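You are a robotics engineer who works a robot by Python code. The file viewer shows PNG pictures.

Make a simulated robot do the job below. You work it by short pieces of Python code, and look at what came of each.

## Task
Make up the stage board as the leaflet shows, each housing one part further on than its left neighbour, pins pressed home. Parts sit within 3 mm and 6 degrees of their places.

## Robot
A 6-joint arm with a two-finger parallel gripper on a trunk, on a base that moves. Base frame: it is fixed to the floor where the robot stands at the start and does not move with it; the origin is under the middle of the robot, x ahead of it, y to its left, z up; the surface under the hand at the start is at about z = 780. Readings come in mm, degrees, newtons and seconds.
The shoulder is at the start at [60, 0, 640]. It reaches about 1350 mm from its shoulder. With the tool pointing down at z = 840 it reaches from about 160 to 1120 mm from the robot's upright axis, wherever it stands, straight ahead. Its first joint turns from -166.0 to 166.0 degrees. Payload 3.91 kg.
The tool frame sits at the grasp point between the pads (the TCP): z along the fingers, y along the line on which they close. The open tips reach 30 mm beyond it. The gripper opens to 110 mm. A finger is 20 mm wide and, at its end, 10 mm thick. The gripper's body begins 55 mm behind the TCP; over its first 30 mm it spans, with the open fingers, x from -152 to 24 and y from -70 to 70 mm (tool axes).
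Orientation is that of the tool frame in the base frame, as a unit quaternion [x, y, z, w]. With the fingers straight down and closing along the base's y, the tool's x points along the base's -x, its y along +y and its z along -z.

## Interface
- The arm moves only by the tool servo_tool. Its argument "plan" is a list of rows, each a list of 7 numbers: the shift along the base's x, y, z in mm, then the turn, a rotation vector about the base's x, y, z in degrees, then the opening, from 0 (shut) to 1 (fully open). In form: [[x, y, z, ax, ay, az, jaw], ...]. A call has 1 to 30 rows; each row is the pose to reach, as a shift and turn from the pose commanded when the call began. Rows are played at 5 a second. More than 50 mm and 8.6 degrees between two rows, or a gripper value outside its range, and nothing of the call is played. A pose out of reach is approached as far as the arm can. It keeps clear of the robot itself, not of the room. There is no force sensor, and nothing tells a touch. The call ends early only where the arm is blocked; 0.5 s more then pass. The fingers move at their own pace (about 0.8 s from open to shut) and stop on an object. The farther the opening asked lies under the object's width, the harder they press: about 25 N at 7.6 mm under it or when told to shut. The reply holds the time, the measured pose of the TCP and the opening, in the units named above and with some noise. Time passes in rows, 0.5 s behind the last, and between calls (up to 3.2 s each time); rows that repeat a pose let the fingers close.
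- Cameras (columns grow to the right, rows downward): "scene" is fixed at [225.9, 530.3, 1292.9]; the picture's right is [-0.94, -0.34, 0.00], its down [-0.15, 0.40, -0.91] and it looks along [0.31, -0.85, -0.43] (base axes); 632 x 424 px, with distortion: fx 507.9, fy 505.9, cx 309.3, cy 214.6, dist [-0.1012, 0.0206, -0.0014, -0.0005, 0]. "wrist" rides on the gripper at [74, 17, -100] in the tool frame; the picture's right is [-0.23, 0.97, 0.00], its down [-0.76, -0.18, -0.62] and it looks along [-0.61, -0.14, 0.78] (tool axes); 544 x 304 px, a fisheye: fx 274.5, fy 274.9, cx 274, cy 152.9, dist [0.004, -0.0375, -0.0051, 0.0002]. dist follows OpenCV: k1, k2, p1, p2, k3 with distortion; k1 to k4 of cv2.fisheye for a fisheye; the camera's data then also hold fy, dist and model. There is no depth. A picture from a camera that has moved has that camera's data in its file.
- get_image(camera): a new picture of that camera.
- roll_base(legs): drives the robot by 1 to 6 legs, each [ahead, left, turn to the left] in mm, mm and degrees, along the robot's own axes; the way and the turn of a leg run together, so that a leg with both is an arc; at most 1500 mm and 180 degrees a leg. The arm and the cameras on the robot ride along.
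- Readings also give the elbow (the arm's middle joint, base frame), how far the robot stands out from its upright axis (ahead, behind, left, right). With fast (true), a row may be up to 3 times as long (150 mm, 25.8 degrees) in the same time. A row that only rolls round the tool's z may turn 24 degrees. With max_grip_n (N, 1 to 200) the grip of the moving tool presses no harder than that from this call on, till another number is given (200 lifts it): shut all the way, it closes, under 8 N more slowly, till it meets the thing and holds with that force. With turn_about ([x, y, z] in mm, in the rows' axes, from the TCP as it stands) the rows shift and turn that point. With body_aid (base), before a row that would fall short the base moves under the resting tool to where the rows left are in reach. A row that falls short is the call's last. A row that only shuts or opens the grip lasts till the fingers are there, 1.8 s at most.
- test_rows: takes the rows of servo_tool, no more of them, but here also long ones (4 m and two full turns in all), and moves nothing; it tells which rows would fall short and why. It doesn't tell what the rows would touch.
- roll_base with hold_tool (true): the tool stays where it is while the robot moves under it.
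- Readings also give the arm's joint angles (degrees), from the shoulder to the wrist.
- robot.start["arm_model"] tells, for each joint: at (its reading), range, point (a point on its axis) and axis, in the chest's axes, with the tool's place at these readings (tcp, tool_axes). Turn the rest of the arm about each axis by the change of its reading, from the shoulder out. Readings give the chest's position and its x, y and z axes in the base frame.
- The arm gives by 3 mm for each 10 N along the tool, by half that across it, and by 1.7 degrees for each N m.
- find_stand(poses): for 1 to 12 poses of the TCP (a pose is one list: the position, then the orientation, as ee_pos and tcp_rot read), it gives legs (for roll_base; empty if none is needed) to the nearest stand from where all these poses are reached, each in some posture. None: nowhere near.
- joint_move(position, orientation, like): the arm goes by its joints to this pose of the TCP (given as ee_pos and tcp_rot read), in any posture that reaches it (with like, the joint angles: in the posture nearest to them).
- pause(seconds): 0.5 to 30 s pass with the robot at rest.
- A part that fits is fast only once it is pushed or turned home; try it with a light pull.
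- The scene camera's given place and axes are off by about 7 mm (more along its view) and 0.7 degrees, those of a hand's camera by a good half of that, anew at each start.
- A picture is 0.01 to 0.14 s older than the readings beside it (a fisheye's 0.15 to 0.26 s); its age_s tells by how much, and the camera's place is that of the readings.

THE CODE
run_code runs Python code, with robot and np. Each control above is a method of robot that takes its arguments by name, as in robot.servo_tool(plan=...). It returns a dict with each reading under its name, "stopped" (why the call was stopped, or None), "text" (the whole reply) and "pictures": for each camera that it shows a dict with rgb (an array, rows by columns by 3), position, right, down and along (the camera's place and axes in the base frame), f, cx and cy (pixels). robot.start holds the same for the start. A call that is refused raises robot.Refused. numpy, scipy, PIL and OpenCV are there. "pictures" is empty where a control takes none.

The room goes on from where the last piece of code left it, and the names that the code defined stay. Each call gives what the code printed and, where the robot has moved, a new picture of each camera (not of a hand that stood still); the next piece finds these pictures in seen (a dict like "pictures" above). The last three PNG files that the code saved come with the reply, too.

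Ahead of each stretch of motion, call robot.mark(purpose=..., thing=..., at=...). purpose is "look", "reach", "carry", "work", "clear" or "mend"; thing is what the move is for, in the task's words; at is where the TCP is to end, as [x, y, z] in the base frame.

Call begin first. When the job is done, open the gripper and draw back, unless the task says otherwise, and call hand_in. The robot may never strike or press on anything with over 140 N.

Request:
begin()

```text
The code runs in /workdir/runs/start0.
time_s: 0.0
ee_pos: [250.5, -539.5, 1126.9]
tcp_rot: [0.0, 1.0, 0.001, -0.001]
width: 109.7
joint angles: [70.6, -1.7, 0.0, 86.0, 0.0, 95.7, -70.6]
elbow: [70.8, -27.8, 1234.5]
robot x, y, heading: [0.8, -1.4, -0.1]
stands out: [405.0, 305.0, 305.0, 609.0]
chest position: [60.9, -1.9, 639.7]
chest axes: [[1.0, 0.0, -0.0016], [0.0, 1.0, 0.0018], [0.0016, -0.0018, 1.0]]
at 0 s; pictures: scene, wrist
```

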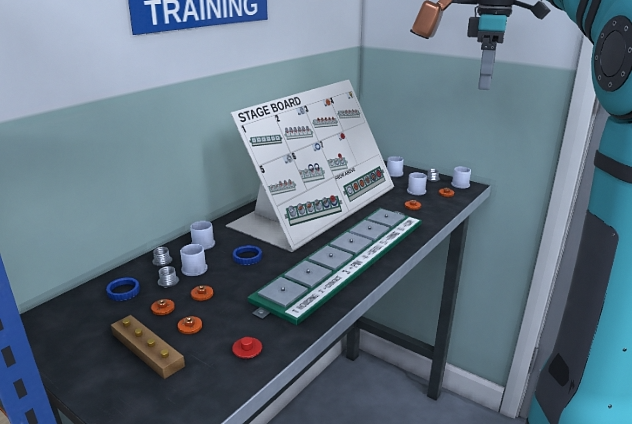

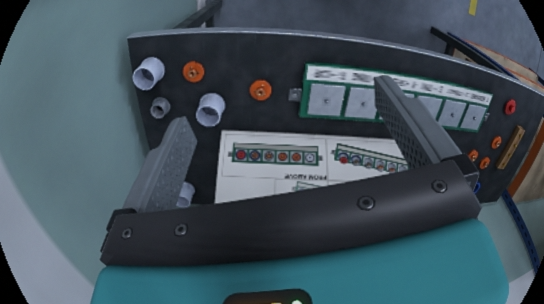

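```python
from PIL import Image
import cv2, json
s=robot.start
for k,v in s.items():
    if k not in('pictures',): print(k,':',v)
for c,p in s['pictures'].items():
    print(c,{k:v for k,v in p.items() if k!='rgb'})
def up(rgb,box,z,name):
    im=Image.fromarray(rgb).crop(box); im=im.resize((im.width*z,im.height*z),Image.LANCZOS); im.save(name)
sc=s['pictures']['scene']['rgb']
up(sc,(220,70,420,260),6,'a.png')
up(sc,(90,190,330,400),5,'b.png')
up(s['pictures']['wrist']['rgb'],(100,20,544,220),3,'c.png')
```

```text
stopped : None
text : time_s: 0.0
ee_pos: [250.5, -539.5, 1126.9]
tcp_rot: [0.0, 1.0, 0.001, -0.001]
width: 109.7
joint angles: [70.6, -1.7, 0.0, 86.0, 0.0, 95.7, -70.6]
elbow: [70.8, -27.8, 1234.5]
robot x, y, heading: [0.8, -1.4, -0.1]
stands out: [405.0, 305.0, 305.0, 609.0]
chest position: [60.9, -1.9, 639.7]
chest axes: [[1.0, 0.0, -0.0016], [0.0, 1.0, 0.0018], [0.0016, -0.0018, 1.0]]
time_s : 0.0
ee_pos : [250.5, -539.5, 1126.9]
tcp_rot : [0.0, 1.0, 0.001, -0.001]
width : 109.7
joint angles : [70.6, -1.7, 0.0, 86.0, 0.0, 95.7, -70.6]
elbow : [70.8, -27.8, 1234.5]
robot x, y, heading : [0.8, -1.4, -0.1]
stands out : [405.0, 305.0, 305.0, 609.0]
chest position : [60.9, -1.9, 639.7]
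chest axes : [[1.0, 0.0, -0.0016], [0.0, 1.0, 0.0018], [0.0016, -0.0018, 1.0]]
arm_model : {'at': [70.58, -1.68, 0.0, 85.96, 0.01, 95.66, -70.57], 'range': [[-164.0, 164.0], [-84.0, 118.0], [0.0, 0.0], [2.0, 147.0], [-164.0, 164.0], [-115.0, 115.0], [-172.0, 172.0]], 'point': [[-0.8, 0.9, -149.4], [-1.0, 1.2, 0.6], [-3.0, 6.4, 178.4], [7.6, -25.0, 594.6], [63.9, -184.8, 658.4], [187.0, -533.9, 696.3], [187.2, -534.1, 626.3]], 'axis': [[0.0016, -0.0018, -1.0], [0.9431, 0.3326, 0.0009], [0.0, 0.0, 0.0], [0.9431, 0.3326, 0.0009], [0.3308, -0.9382, 0.1019], [0.9431, 0.3326, 0.001], [0.0021, -0.0027, -1.0]], 'slides': [False, False, False, False, False, False, False], 'tcp': [187.4, -534.5, 491.3], 'tool_axes': [[-1.0, 0.0, -0.0021], [0.0, 1.0, -0.0027], [0.0021, -0.0027, -1.0]]}
scene {'position': array([ 225.9,  530.3, 1292.9]), 'right': array([-0.9393, -0.343 ,  0.    ]), 'down': array([-0.1459,  0.3995, -0.9051]), 'along': array([ 0.3105, -0.8501, -0.4253]), 'f': 507.9, 'cx': 309.3, 'cy': 214.6, 'fy': 505.9, 'dist': array([-0.1012,  0.0206, -0.0014, -0.0005,  0.    ]), 'model': 'radial', 'age_s': 0.094}
wrist {'position': array([ 177.7, -520.7, 1227.7]), 'right': array([2.284e-01, 9.735e-01, 8.000e-04]), 'down': array([ 0.762 , -0.1792,  0.6223]), 'along': array([ 0.606 , -0.1416, -0.7827]), 'f': 274.5, 'cx': 274.0, 'cy': 152.9, 'fy': 274.9, 'dist': array([ 0.004 , -0.0375, -0.0051,  0.0002]), 'model': 'fisheye', 'age_s': 0.192}
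at 0 s; pictures: a.png, b.png, c.png
```

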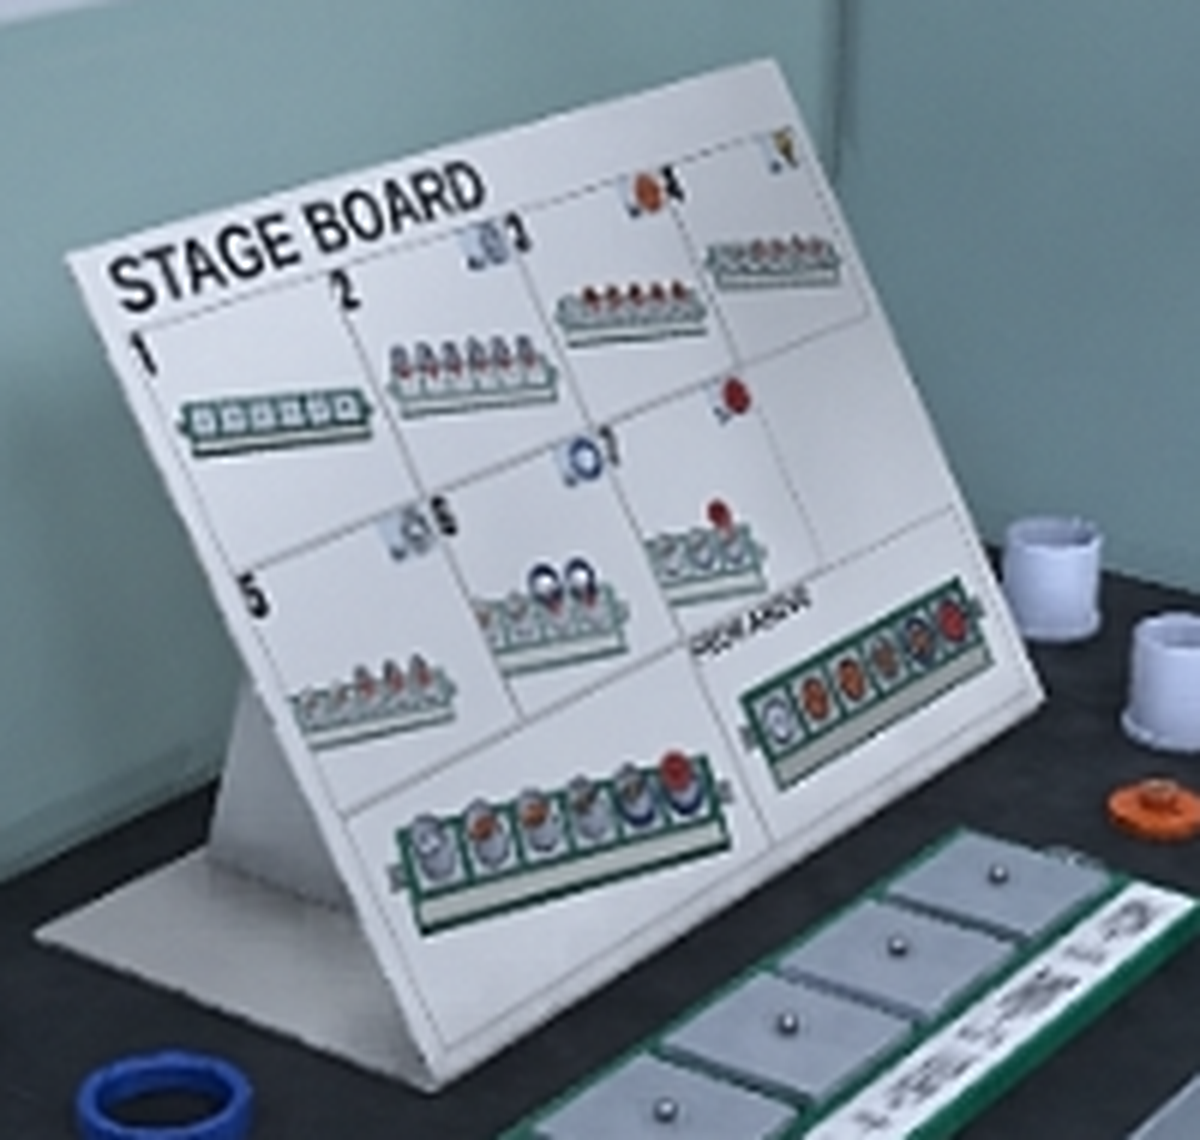

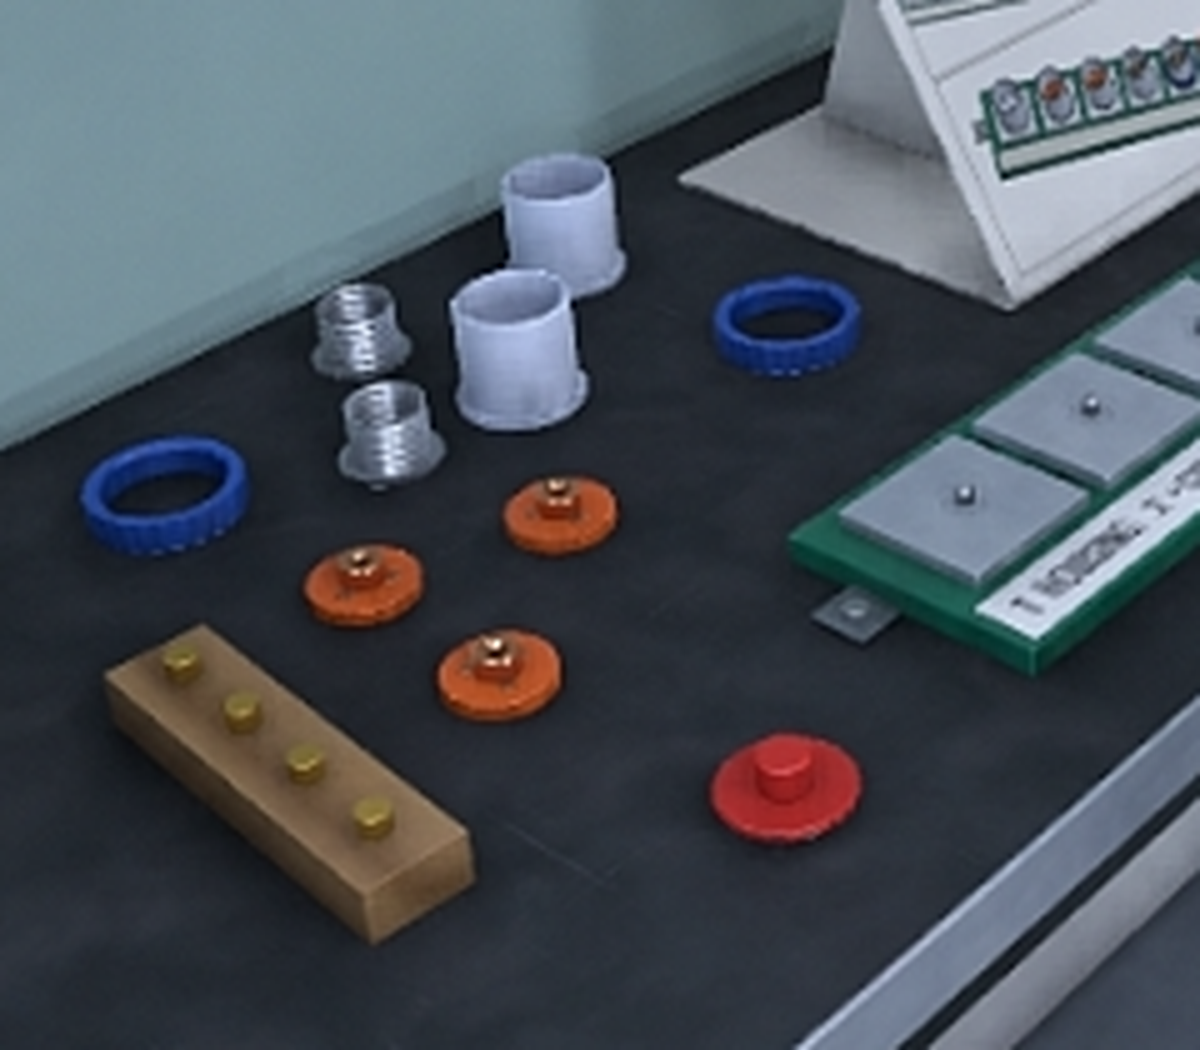

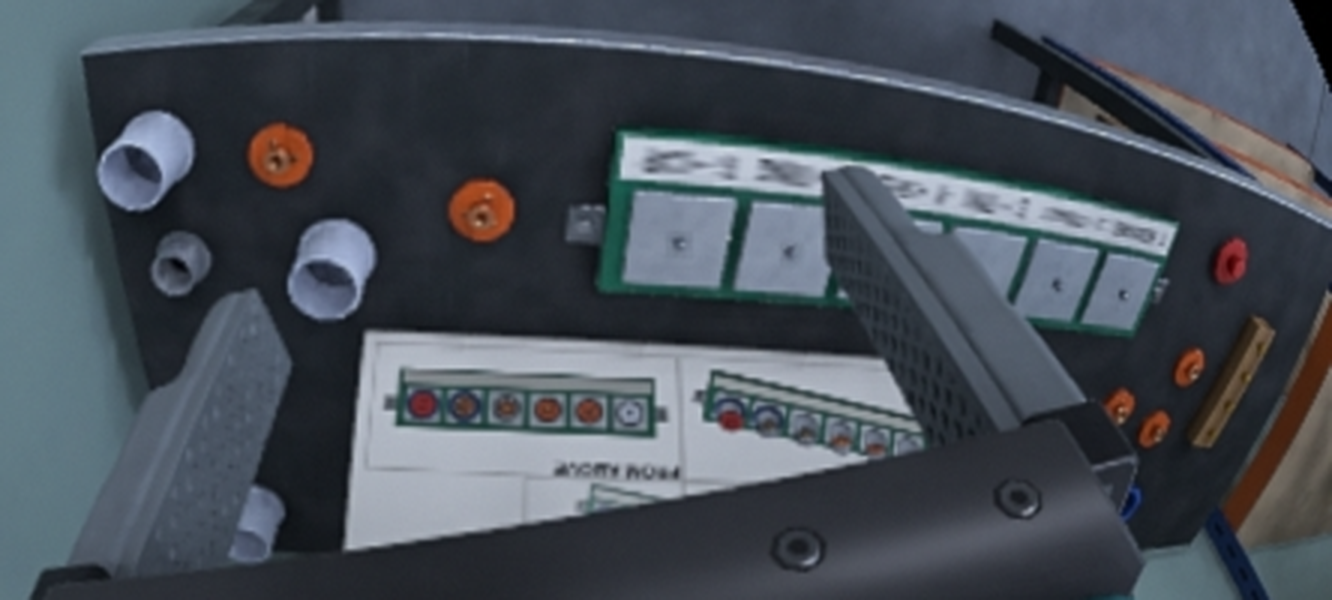

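```python
from scipy.spatial.transform import Rotation as Rot
def grab(cam,n=8):
    ims=[];p=None
    for i in range(n):
        r=robot.get_image(camera=cam); p=r['pictures'][cam]; ims.append(p['rgb'].astype(np.float32))
    p=dict(p); p['rgb']=np.clip(np.mean(ims,0),0,255).astype(np.uint8); p['rd']={k:v for k,v in r.items() if k!='pictures'}
    return p
def proj(p,P):
    P=np.atleast_2d(np.array(P,float))-p['position']
    x=P@p['right'];y=P@p['down'];z=P@p['along']
    d=p['dist']
    if p['model']=='fisheye':
        r=np.hypot(x,y);th=np.arctan2(r,z);t2=th*th
        td=th*(1+d[0]*t2+d[1]*t2**2+d[2]*t2**3+d[3]*t2**4)
        s=td/np.maximum(r,1e-9);u=x*s;v=y*s
    else:
        a=x/z;b=y/z;r2=a*a+b*b;k=1+d[0]*r2+d[1]*r2*r2+d[4]*r2**3
        u=a*k+2*d[2]*a*b+d[3]*(r2+2*a*a);v=b*k+d[2]*(r2+2*b*b)+2*d[3]*a*b
    return np.stack([p['f']*u+p['cx'],p['fy']*v+p['cy']],1)
def ray(p,uv):
    uv=np.atleast_2d(np.array(uv,float))
    K=np.array([[p['f'],0,p['cx']],[0,p['fy'],p['cy']],[0,0,1]])
    if p['model']=='fisheye':
        u=(uv[:,0]-p['cx'])/p['f'];v=(uv[:,1]-p['cy'])/p['fy'];td=np.hypot(u,v);th=td.copy();d=p['dist']
        for i in range(30):
            t2=th*th;th=td/(1+d[0]*t2+d[1]*t2**2+d[2]*t2**3+d[3]*t2**4)
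        s=np.sin(th)/np.maximum(td,1e-9);D=np.stack([u*s,v*s,np.cos(th)],1)
    else:
        q=cv2.undistortPoints(uv.reshape(-1,1,2),K,np.array(p['dist'])).reshape(-1,2);D=np.c_[q,np.ones(len(q))]
    R=np.stack([p['right'],p['down'],p['along']],0);D=D@R
    return D/np.linalg.norm(D,axis=1)[:,None]
def onz(p,uv,z):
    D=ray(p,uv);t=(z-p['position'][2])/D[:,2];return p['position']+D*t[:,None]
def ortho(p,x0,x1,y0,y1,z,res):
    xs=np.arange(x1,x0,-res);ys=np.arange(y1,y0,-res)
    Y,X=np.meshgrid(ys,xs);P=np.stack([X.ravel(),Y.ravel(),np.full(X.size,z)],1)
    uv=proj(p,P).astype(np.float32)
    return cv2.remap(p['rgb'],uv[:,0].reshape(X.shape),uv[:,1].reshape(X.shape),cv2.INTER_CUBIC)
S0=grab('scene',12);W0=grab('wrist',12)
print(S0['rd']['time_s'])
a=ortho(S0,300,900,-900,250,780,1);b=ortho(W0,300,900,-900,250,780,1)
Image.fromarray(np.vstack([a,b])).save('a.png')
up(S0['rgb'],(220,70,420,260),6,'b.png')
up(S0['rgb'],(330,140,500,260),7,'c.png')
```

```text
Traceback (most recent call last):
  File "code2", line 41, in <module>
    print(S0['rd']['time_s'])
          ~~~~~~~~^^^^^^^^^^
KeyError: 'time_s'
at 0 s; pictures: none, as the robot has not moved
```

```python
print(S0['rd'])
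a=ortho(S0,300,900,-900,250,780,1);b=ortho(W0,300,900,-900,250,780,1)
Image.fromarray(np.vstack([a,b])).save('a.png')
up(S0['rgb'],(220,70,420,260),6,'b.png')
up(S0['rgb'],(330,140,500,260),7,'c.png')
```

```text
{'stopped': None, 'text': 'taken', 'taken': ''}
at 0 s; pictures: a.png, b.png, c.png
```

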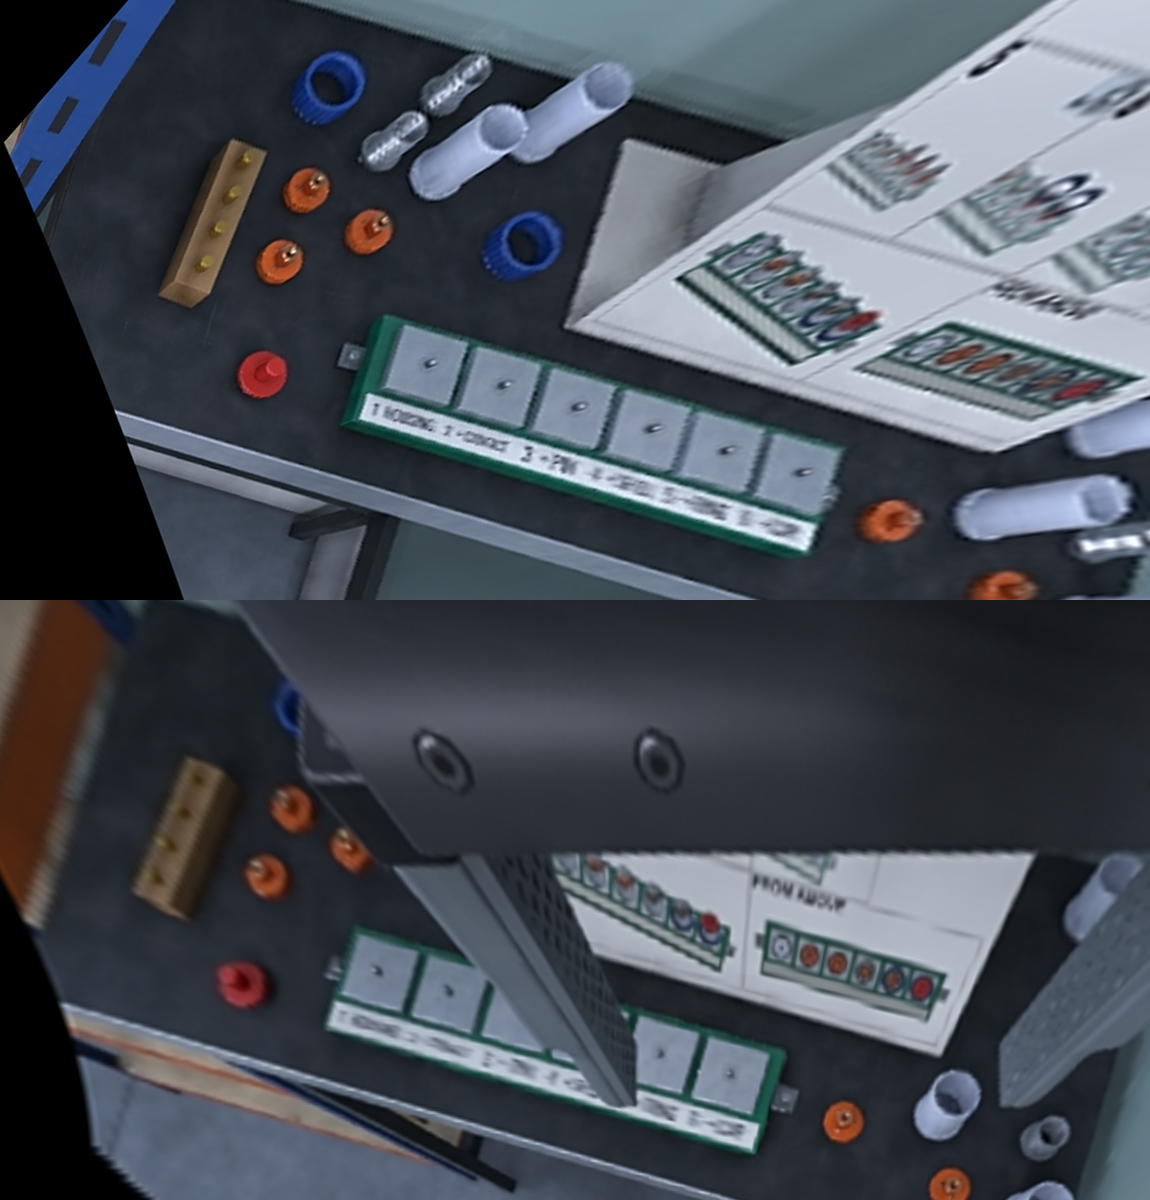

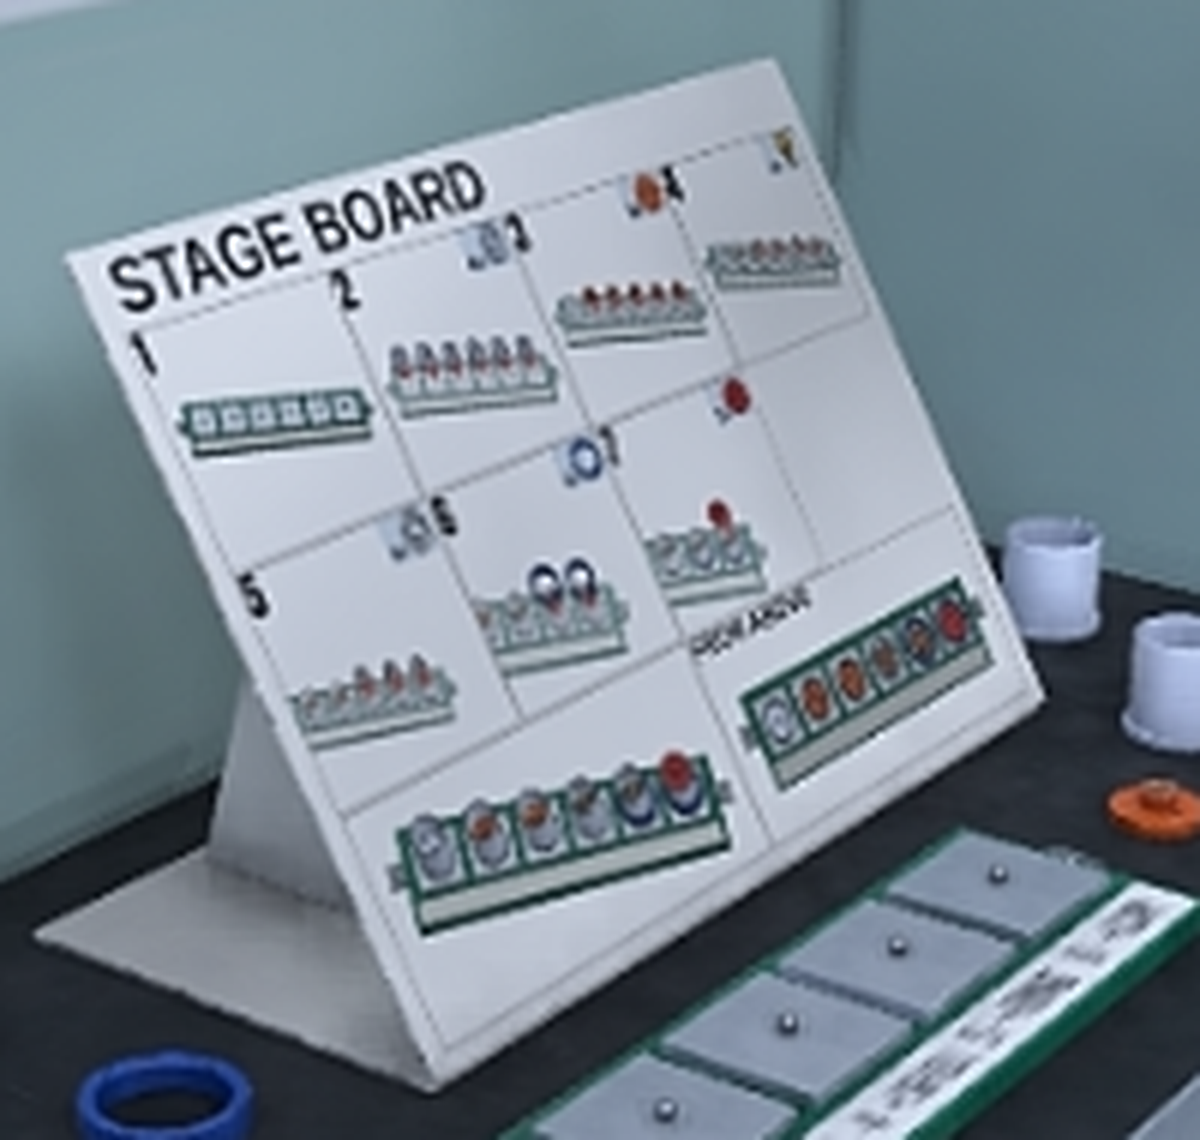

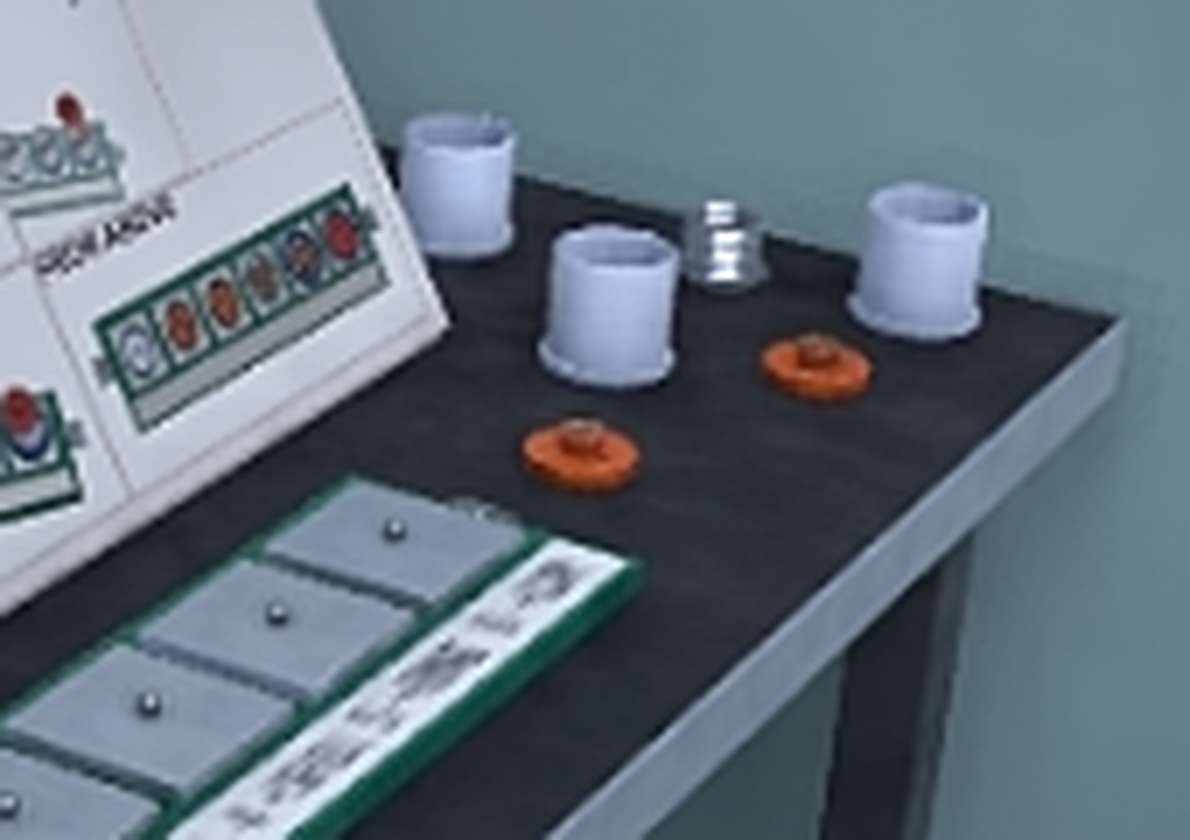

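```python
def undist(p,uv):
    D=ray(p,uv);R=np.stack([p['right'],p['down'],p['along']],0);d=D@R.T;return d[:,:2]/d[:,2:]
def rect(p,corners,W,H):
    q=undist(p,corners).astype(np.float32)
    M=cv2.getPerspectiveTransform(np.float32([[0,0],[W,0],[W,H],[0,H]]),q)
    X,Y=np.meshgrid(np.arange(W),np.arange(H));h=np.stack([X.ravel(),Y.ravel(),np.ones(X.size)],1)@M.T;h/=h[:,2:]
    R=np.stack([p['right'],p['down'],p['along']],0)
    uv=proj(p,h@R*100+p['position']).astype(np.float32)
    return cv2.remap(p['rgb'],uv[:,0].reshape(X.shape),uv[:,1].reshape(X.shape),cv2.INTER_LANCZOS4)
cs=np.array([[66,254],[772,57],[1046,700],[436,1090]])/6+[220,70]-0.5
Image.fromarray(rect(S0,cs,1500,1050)).save('a.png')
print(onz(S0,cs[2:],780))
up(W0['rgb'],(215,125,410,200),8,'b.png')
up(W0['rgb'],(120,40,300,140),8,'c.png')
```

```text
[[ 447.71609373 -743.87135365  780.        ]
 [ 572.49956556 -315.8043047   780.        ]]
at 0 s; pictures: a.png, b.png, c.png
```

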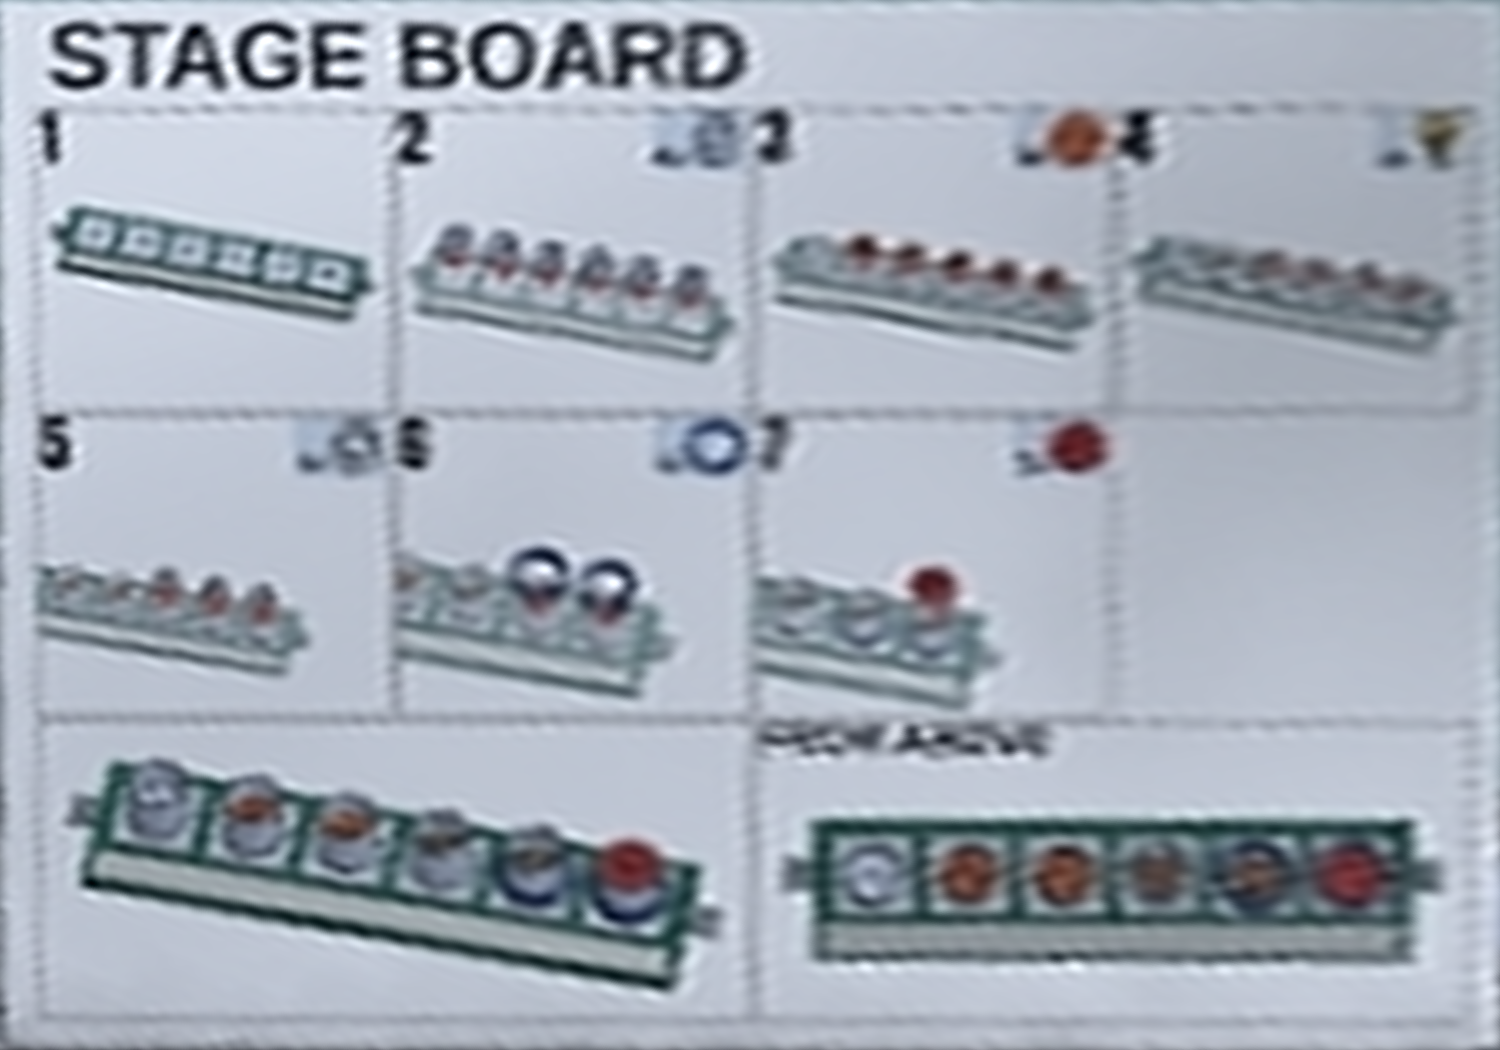

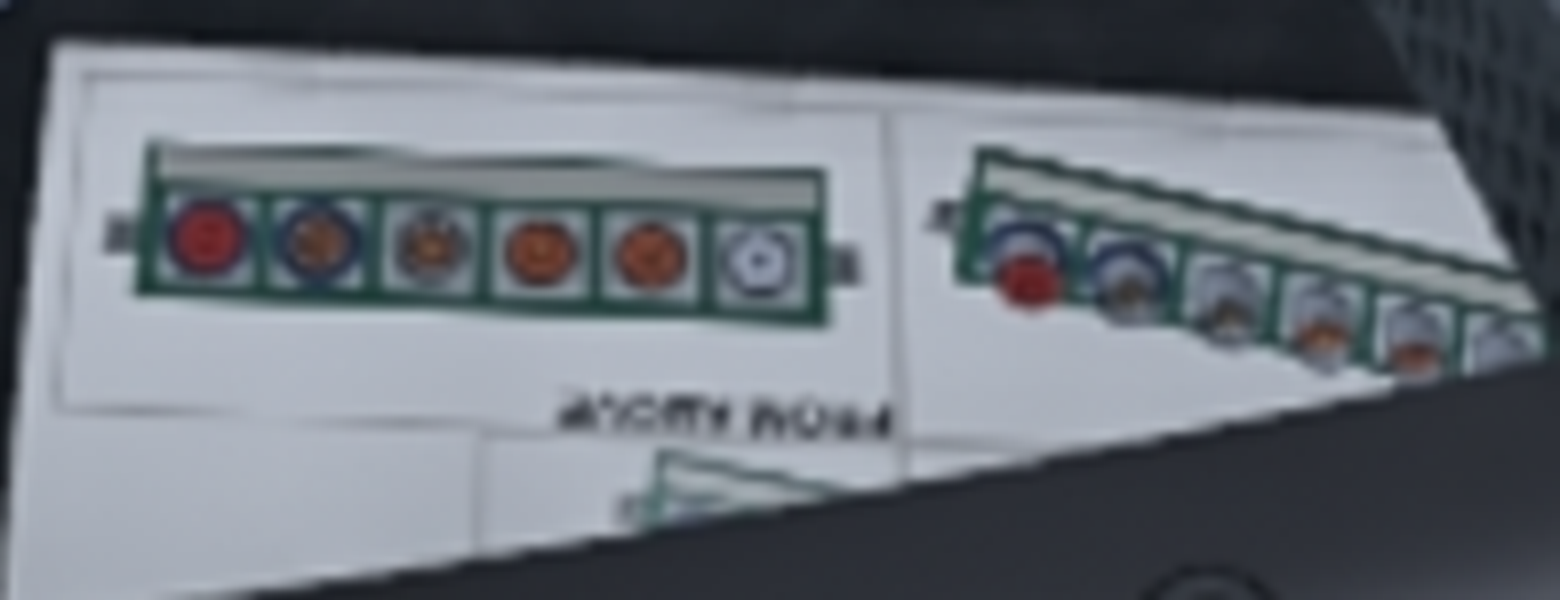

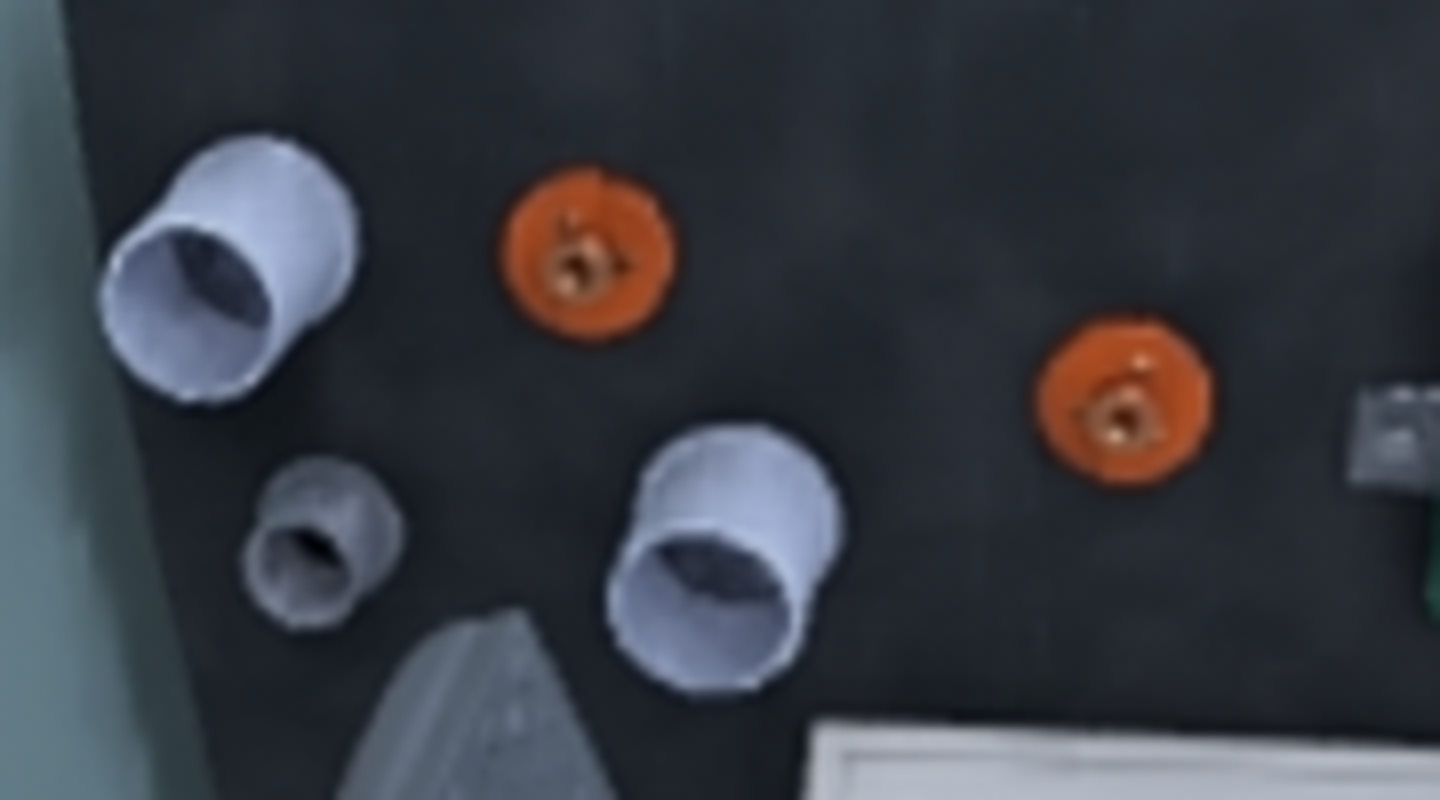

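```python
up(S0['rgb'],(390,0,570,110),7,'a.png')
up(W0['rgb'],(280,50,544,200),6,'b.png')
up(S0['rgb'],(235,195,435,335),7,'c.png')
print(robot.start['arm_model'])
```

```text
{'at': [70.58, -1.68, 0.0, 85.96, 0.01, 95.66, -70.57], 'range': [[-164.0, 164.0], [-84.0, 118.0], [0.0, 0.0], [2.0, 147.0], [-164.0, 164.0], [-115.0, 115.0], [-172.0, 172.0]], 'point': [[-0.8, 0.9, -149.4], [-1.0, 1.2, 0.6], [-3.0, 6.4, 178.4], [7.6, -25.0, 594.6], [63.9, -184.8, 658.4], [187.0, -533.9, 696.3], [187.2, -534.1, 626.3]], 'axis': [[0.0016, -0.0018, -1.0], [0.9431, 0.3326, 0.0009], [0.0, 0.0, 0.0], [0.9431, 0.3326, 0.0009], [0.3308, -0.9382, 0.1019], [0.9431, 0.3326, 0.001], [0.0021, -0.0027, -1.0]], 'slides': [False, False, False, False, False, False, False], 'tcp': [187.4, -534.5, 491.3], 'tool_axes': [[-1.0, 0.0, -0.0021], [0.0, 1.0, -0.0027], [0.0021, -0.0027, -1.0]]}
at 0 s; pictures: a.png, b.png, c.png
```

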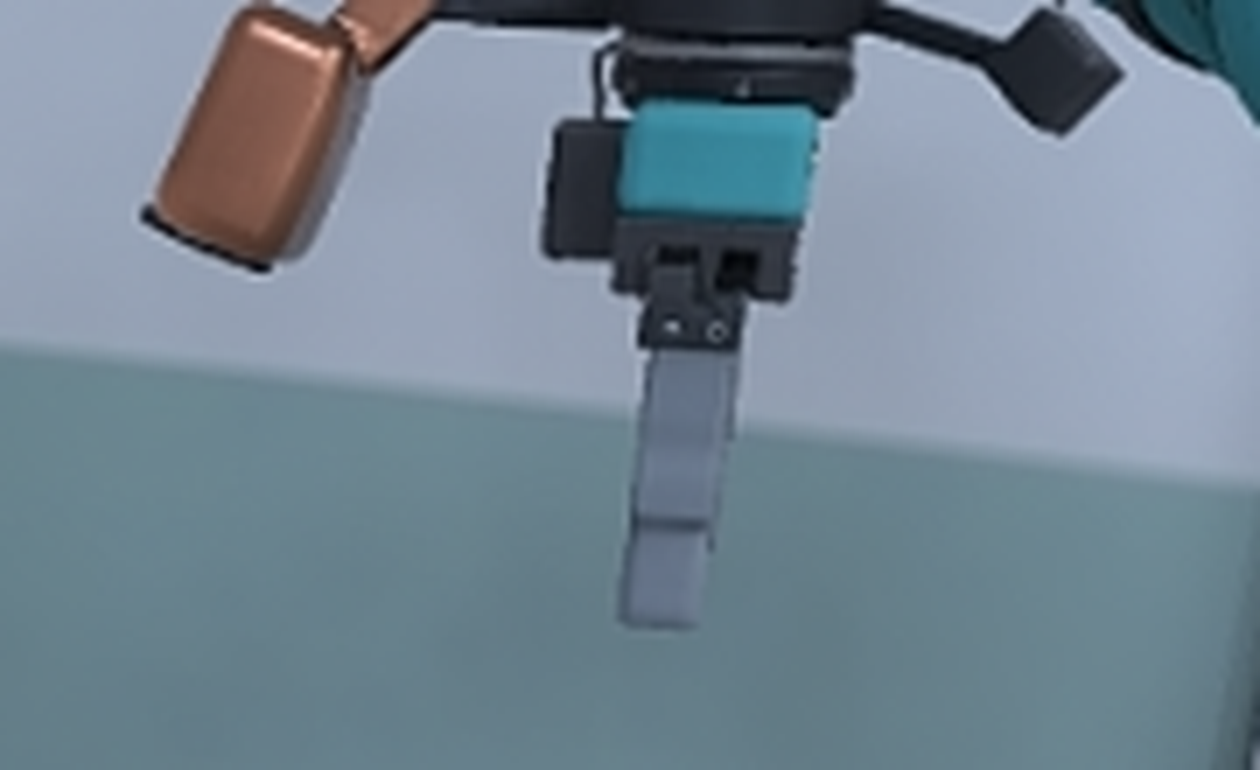

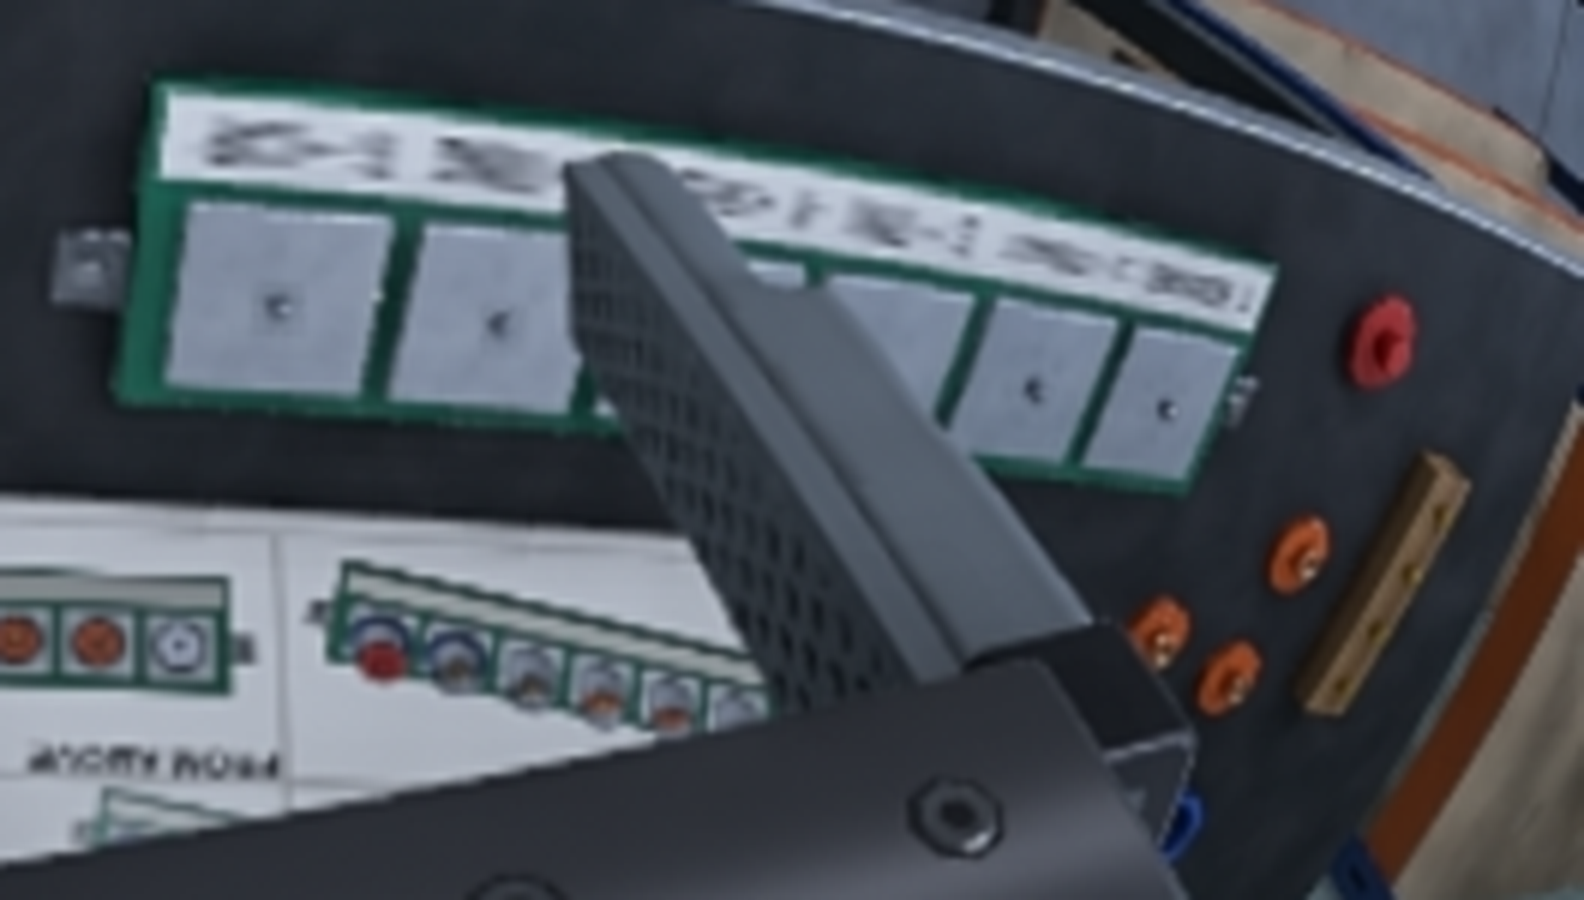

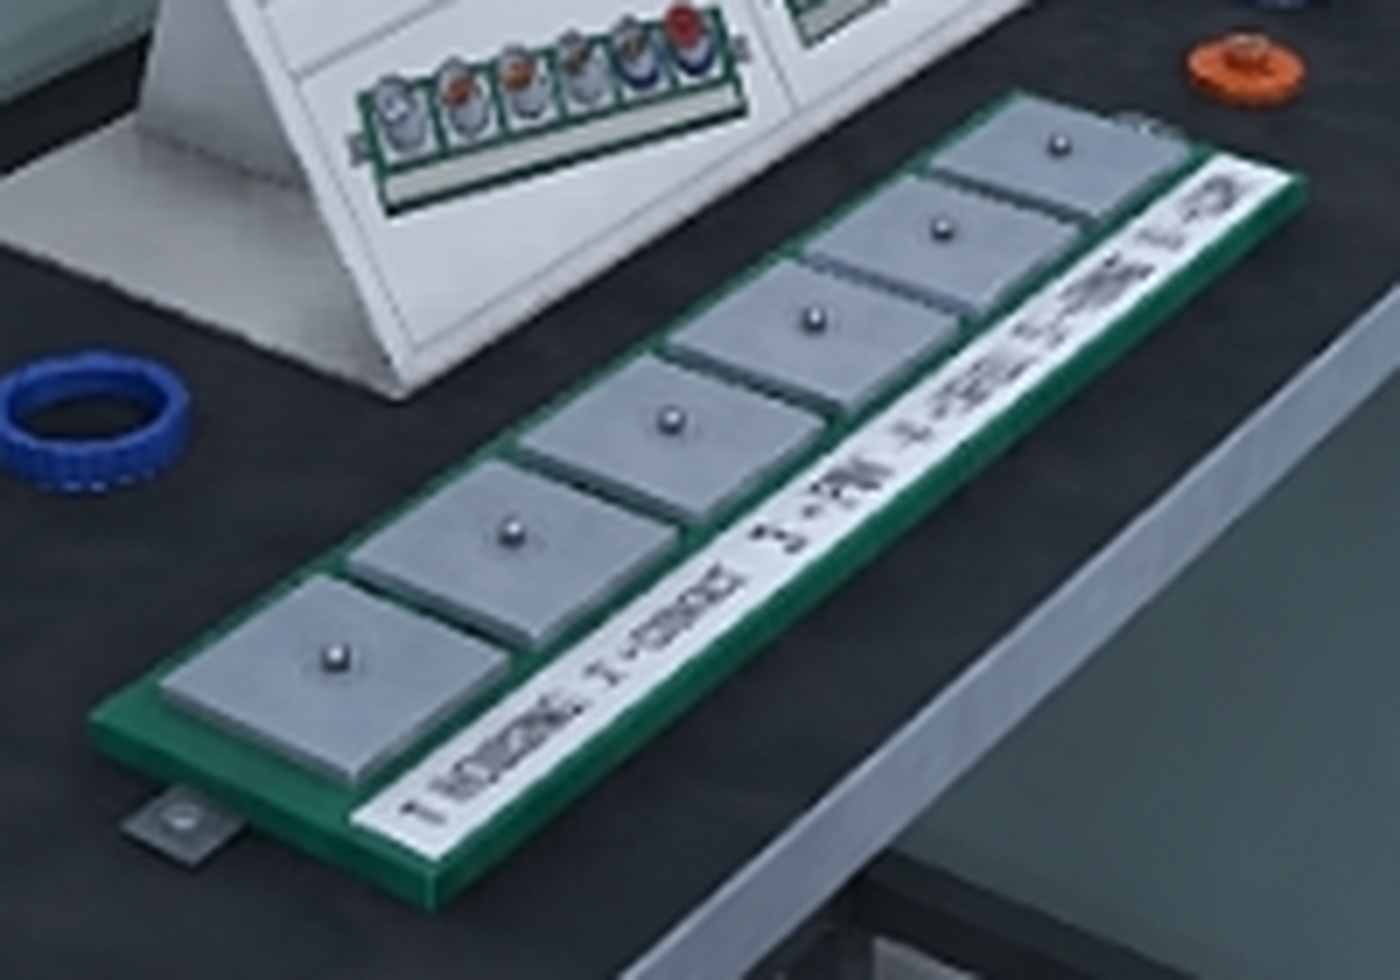

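```python
np.set_printoptions(precision=2,suppress=True,linewidth=160)
def tri(obs):
    A=np.zeros((3,3));b=np.zeros(3);L=[]
    for p,uv in obs:
        d=ray(p,uv)[0];M=np.eye(3)-np.outer(d,d);A+=M;b+=M@p['position'];L.append((M,p['position']))
    X=np.linalg.solve(A,b);return X,[float(np.linalg.norm(M@(X-o))) for M,o in L]
def px(q,org,z): return (np.array(q,float)+0.5)/z+np.array(org)-0.5
sC=lambda q:px(q,(235,195),7); wB=lambda q:px(q,(280,50),6)
for n,a,b in [('peg1',(336,658),(1166,408)),('peg2',(512,535),(1036,389)),('peg5',(941,229),(499,323)),('peg6',(1059,146),(278,306)),
  ('pad1 fl',(352,775),(1240,349)),('pad1 bl',(160,686),(1184,482)),('pad1 br',(328,574),(1084,465)),('pad6 br',(1020,96),(166,384)),('pad6 fr',(1195,146),(189,201)),('label fl',(435,860),(1276,267)),('label fr',(1293,177),(165,93))]:
    print(n,tri([(S0,sC(a)),(W0,wB(b))]))
sR=lambda q:px(q,(330,140),7); wR=lambda q:px(q,(120,40),8)
for n,a,b in [('H rim front',(927,203),(188,314)),('H rim mid',(615,247),(708,610)),('c1',(583,430),(1122,418)),('c2',(818,344),(577,270)),('leaf',(449,325),(812,722)),('spring top',(722,208),(300,578))]:
    print(n,tri([(S0,sR(a)),(W0,wR(b))]))
# leaflet pose from rectangle
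from scipy.optimize import least_squares
def f(x):
    o=np.array([x[0],x[1],780]);u=np.array([np.sin(x[2]),-np.cos(x[2]),0]);v=np.array([np.cos(x[2]),np.sin(x[2]),0]);w=v*np.sin(x[3])+np.array([0,0,np.cos(x[3])])
    P=np.array([o+w*x[5],o+w*x[5]+u*x[4],o+u*x[4],o]);f.P=P
    return (proj(S0,P)-cs).ravel()
r=least_squares(f,[572,-315,-.28,.5,440,300]);print(r.x,np.degrees(r.x[2:4]),r.fun);print(f.P)
print('table right front corner',onz(S0,sR((1122,315)),780),onz(W0,px((84,52),(100,20),3),780))
print('right edge',onz(S0,sR((520,178)),780),onz(W0,px((148,385),(100,20),3),780))
```

```text
peg1 (array([ 517.49, -144.75,  802.63]), [5.09960917311956, 5.099609173119456])
peg2 (array([ 496.93, -213.03,  803.81]), [4.42794198052784, 4.427941980527897])
peg5 (array([ 433.63, -416.98,  808.69]), [4.012662176240138, 4.012662176240197])
peg6 (array([ 412.39, -483.  ,  811.4 ]), [3.1849871150981, 3.1849871150980973])
pad1 fl (array([ 498.06, -106.14,  798.91]), [4.065146971516512, 4.06514697151661])
pad1 bl (array([ 556.28, -123.39,  799.39]), [4.139726953854279, 4.139726953854097])
pad1 br (array([ 536.16, -181.97,  801.7 ]), [4.1807656208583746, 4.180765620858487])
pad6 br (array([ 432.82, -519.19,  809.79]), [3.706986051621773, 3.7069860516218496])
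pad6 fr (array([ 373.53, -502.89,  809.89]), [1.726301826230281, 1.7263018262302738])
label fl (array([468.74, -87.63, 793.81]), [5.26002113625864, 5.260021136258568])
label fr (array([ 342.19, -503.59,  804.1 ]), [1.1798911328709492, 1.1798911328709618])
H rim front (array([ 276.67, -757.58,  848.31]), [0.6661357137286349, 0.6661357137286047])
H rim mid (array([ 376.9 , -679.05,  843.52]), [2.5112790485892607, 2.5112790485891505])
c1 (array([ 370.88, -589.92,  809.63]), [2.0729564028978955, 2.0729564028980367])
c2 (array([ 304.72, -689.25,  813.75]), [0.10473899888735726, 0.1047389988874761])
leaf (array([ 434.27, -682.7 ,  802.96]), [3.75855207405956, 3.758552074059557])
spring top (array([ 350.26, -772.71,  830.29]), [1.8498124905528037, 1.849812490552798])
[ 571.88 -316.07   -0.28    0.52  445.3   310.47] [-16.08  29.61] [-0.3  -0.22  0.35  0.32 -0.33 -0.04  0.29  0.01]
[[ 719.26 -358.55 1049.93]
 [ 595.93 -786.42 1049.93]
 [ 448.55 -743.94  780.  ]
 [ 571.88 -316.07  780.  ]]
table right front corner [[ 199.3  -848.87  780.  ]] [[ 207.94 -795.43  780.  ]]
right edge [[ 453.49 -924.32  780.  ]] [[ 447.67 -867.24  780.  ]]
at 0 s; pictures: none, as the robot has not moved
```

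```python
up(S0['rgb'],(320,150,560,424),4,'a.png')
up(W0['rgb'],(0,0,280,304),4,'b.png')
up(S0['rgb'],(0,100,300,424),4,'c.png')
```

```text
at 0 s; pictures: a.png, b.png, c.png
```

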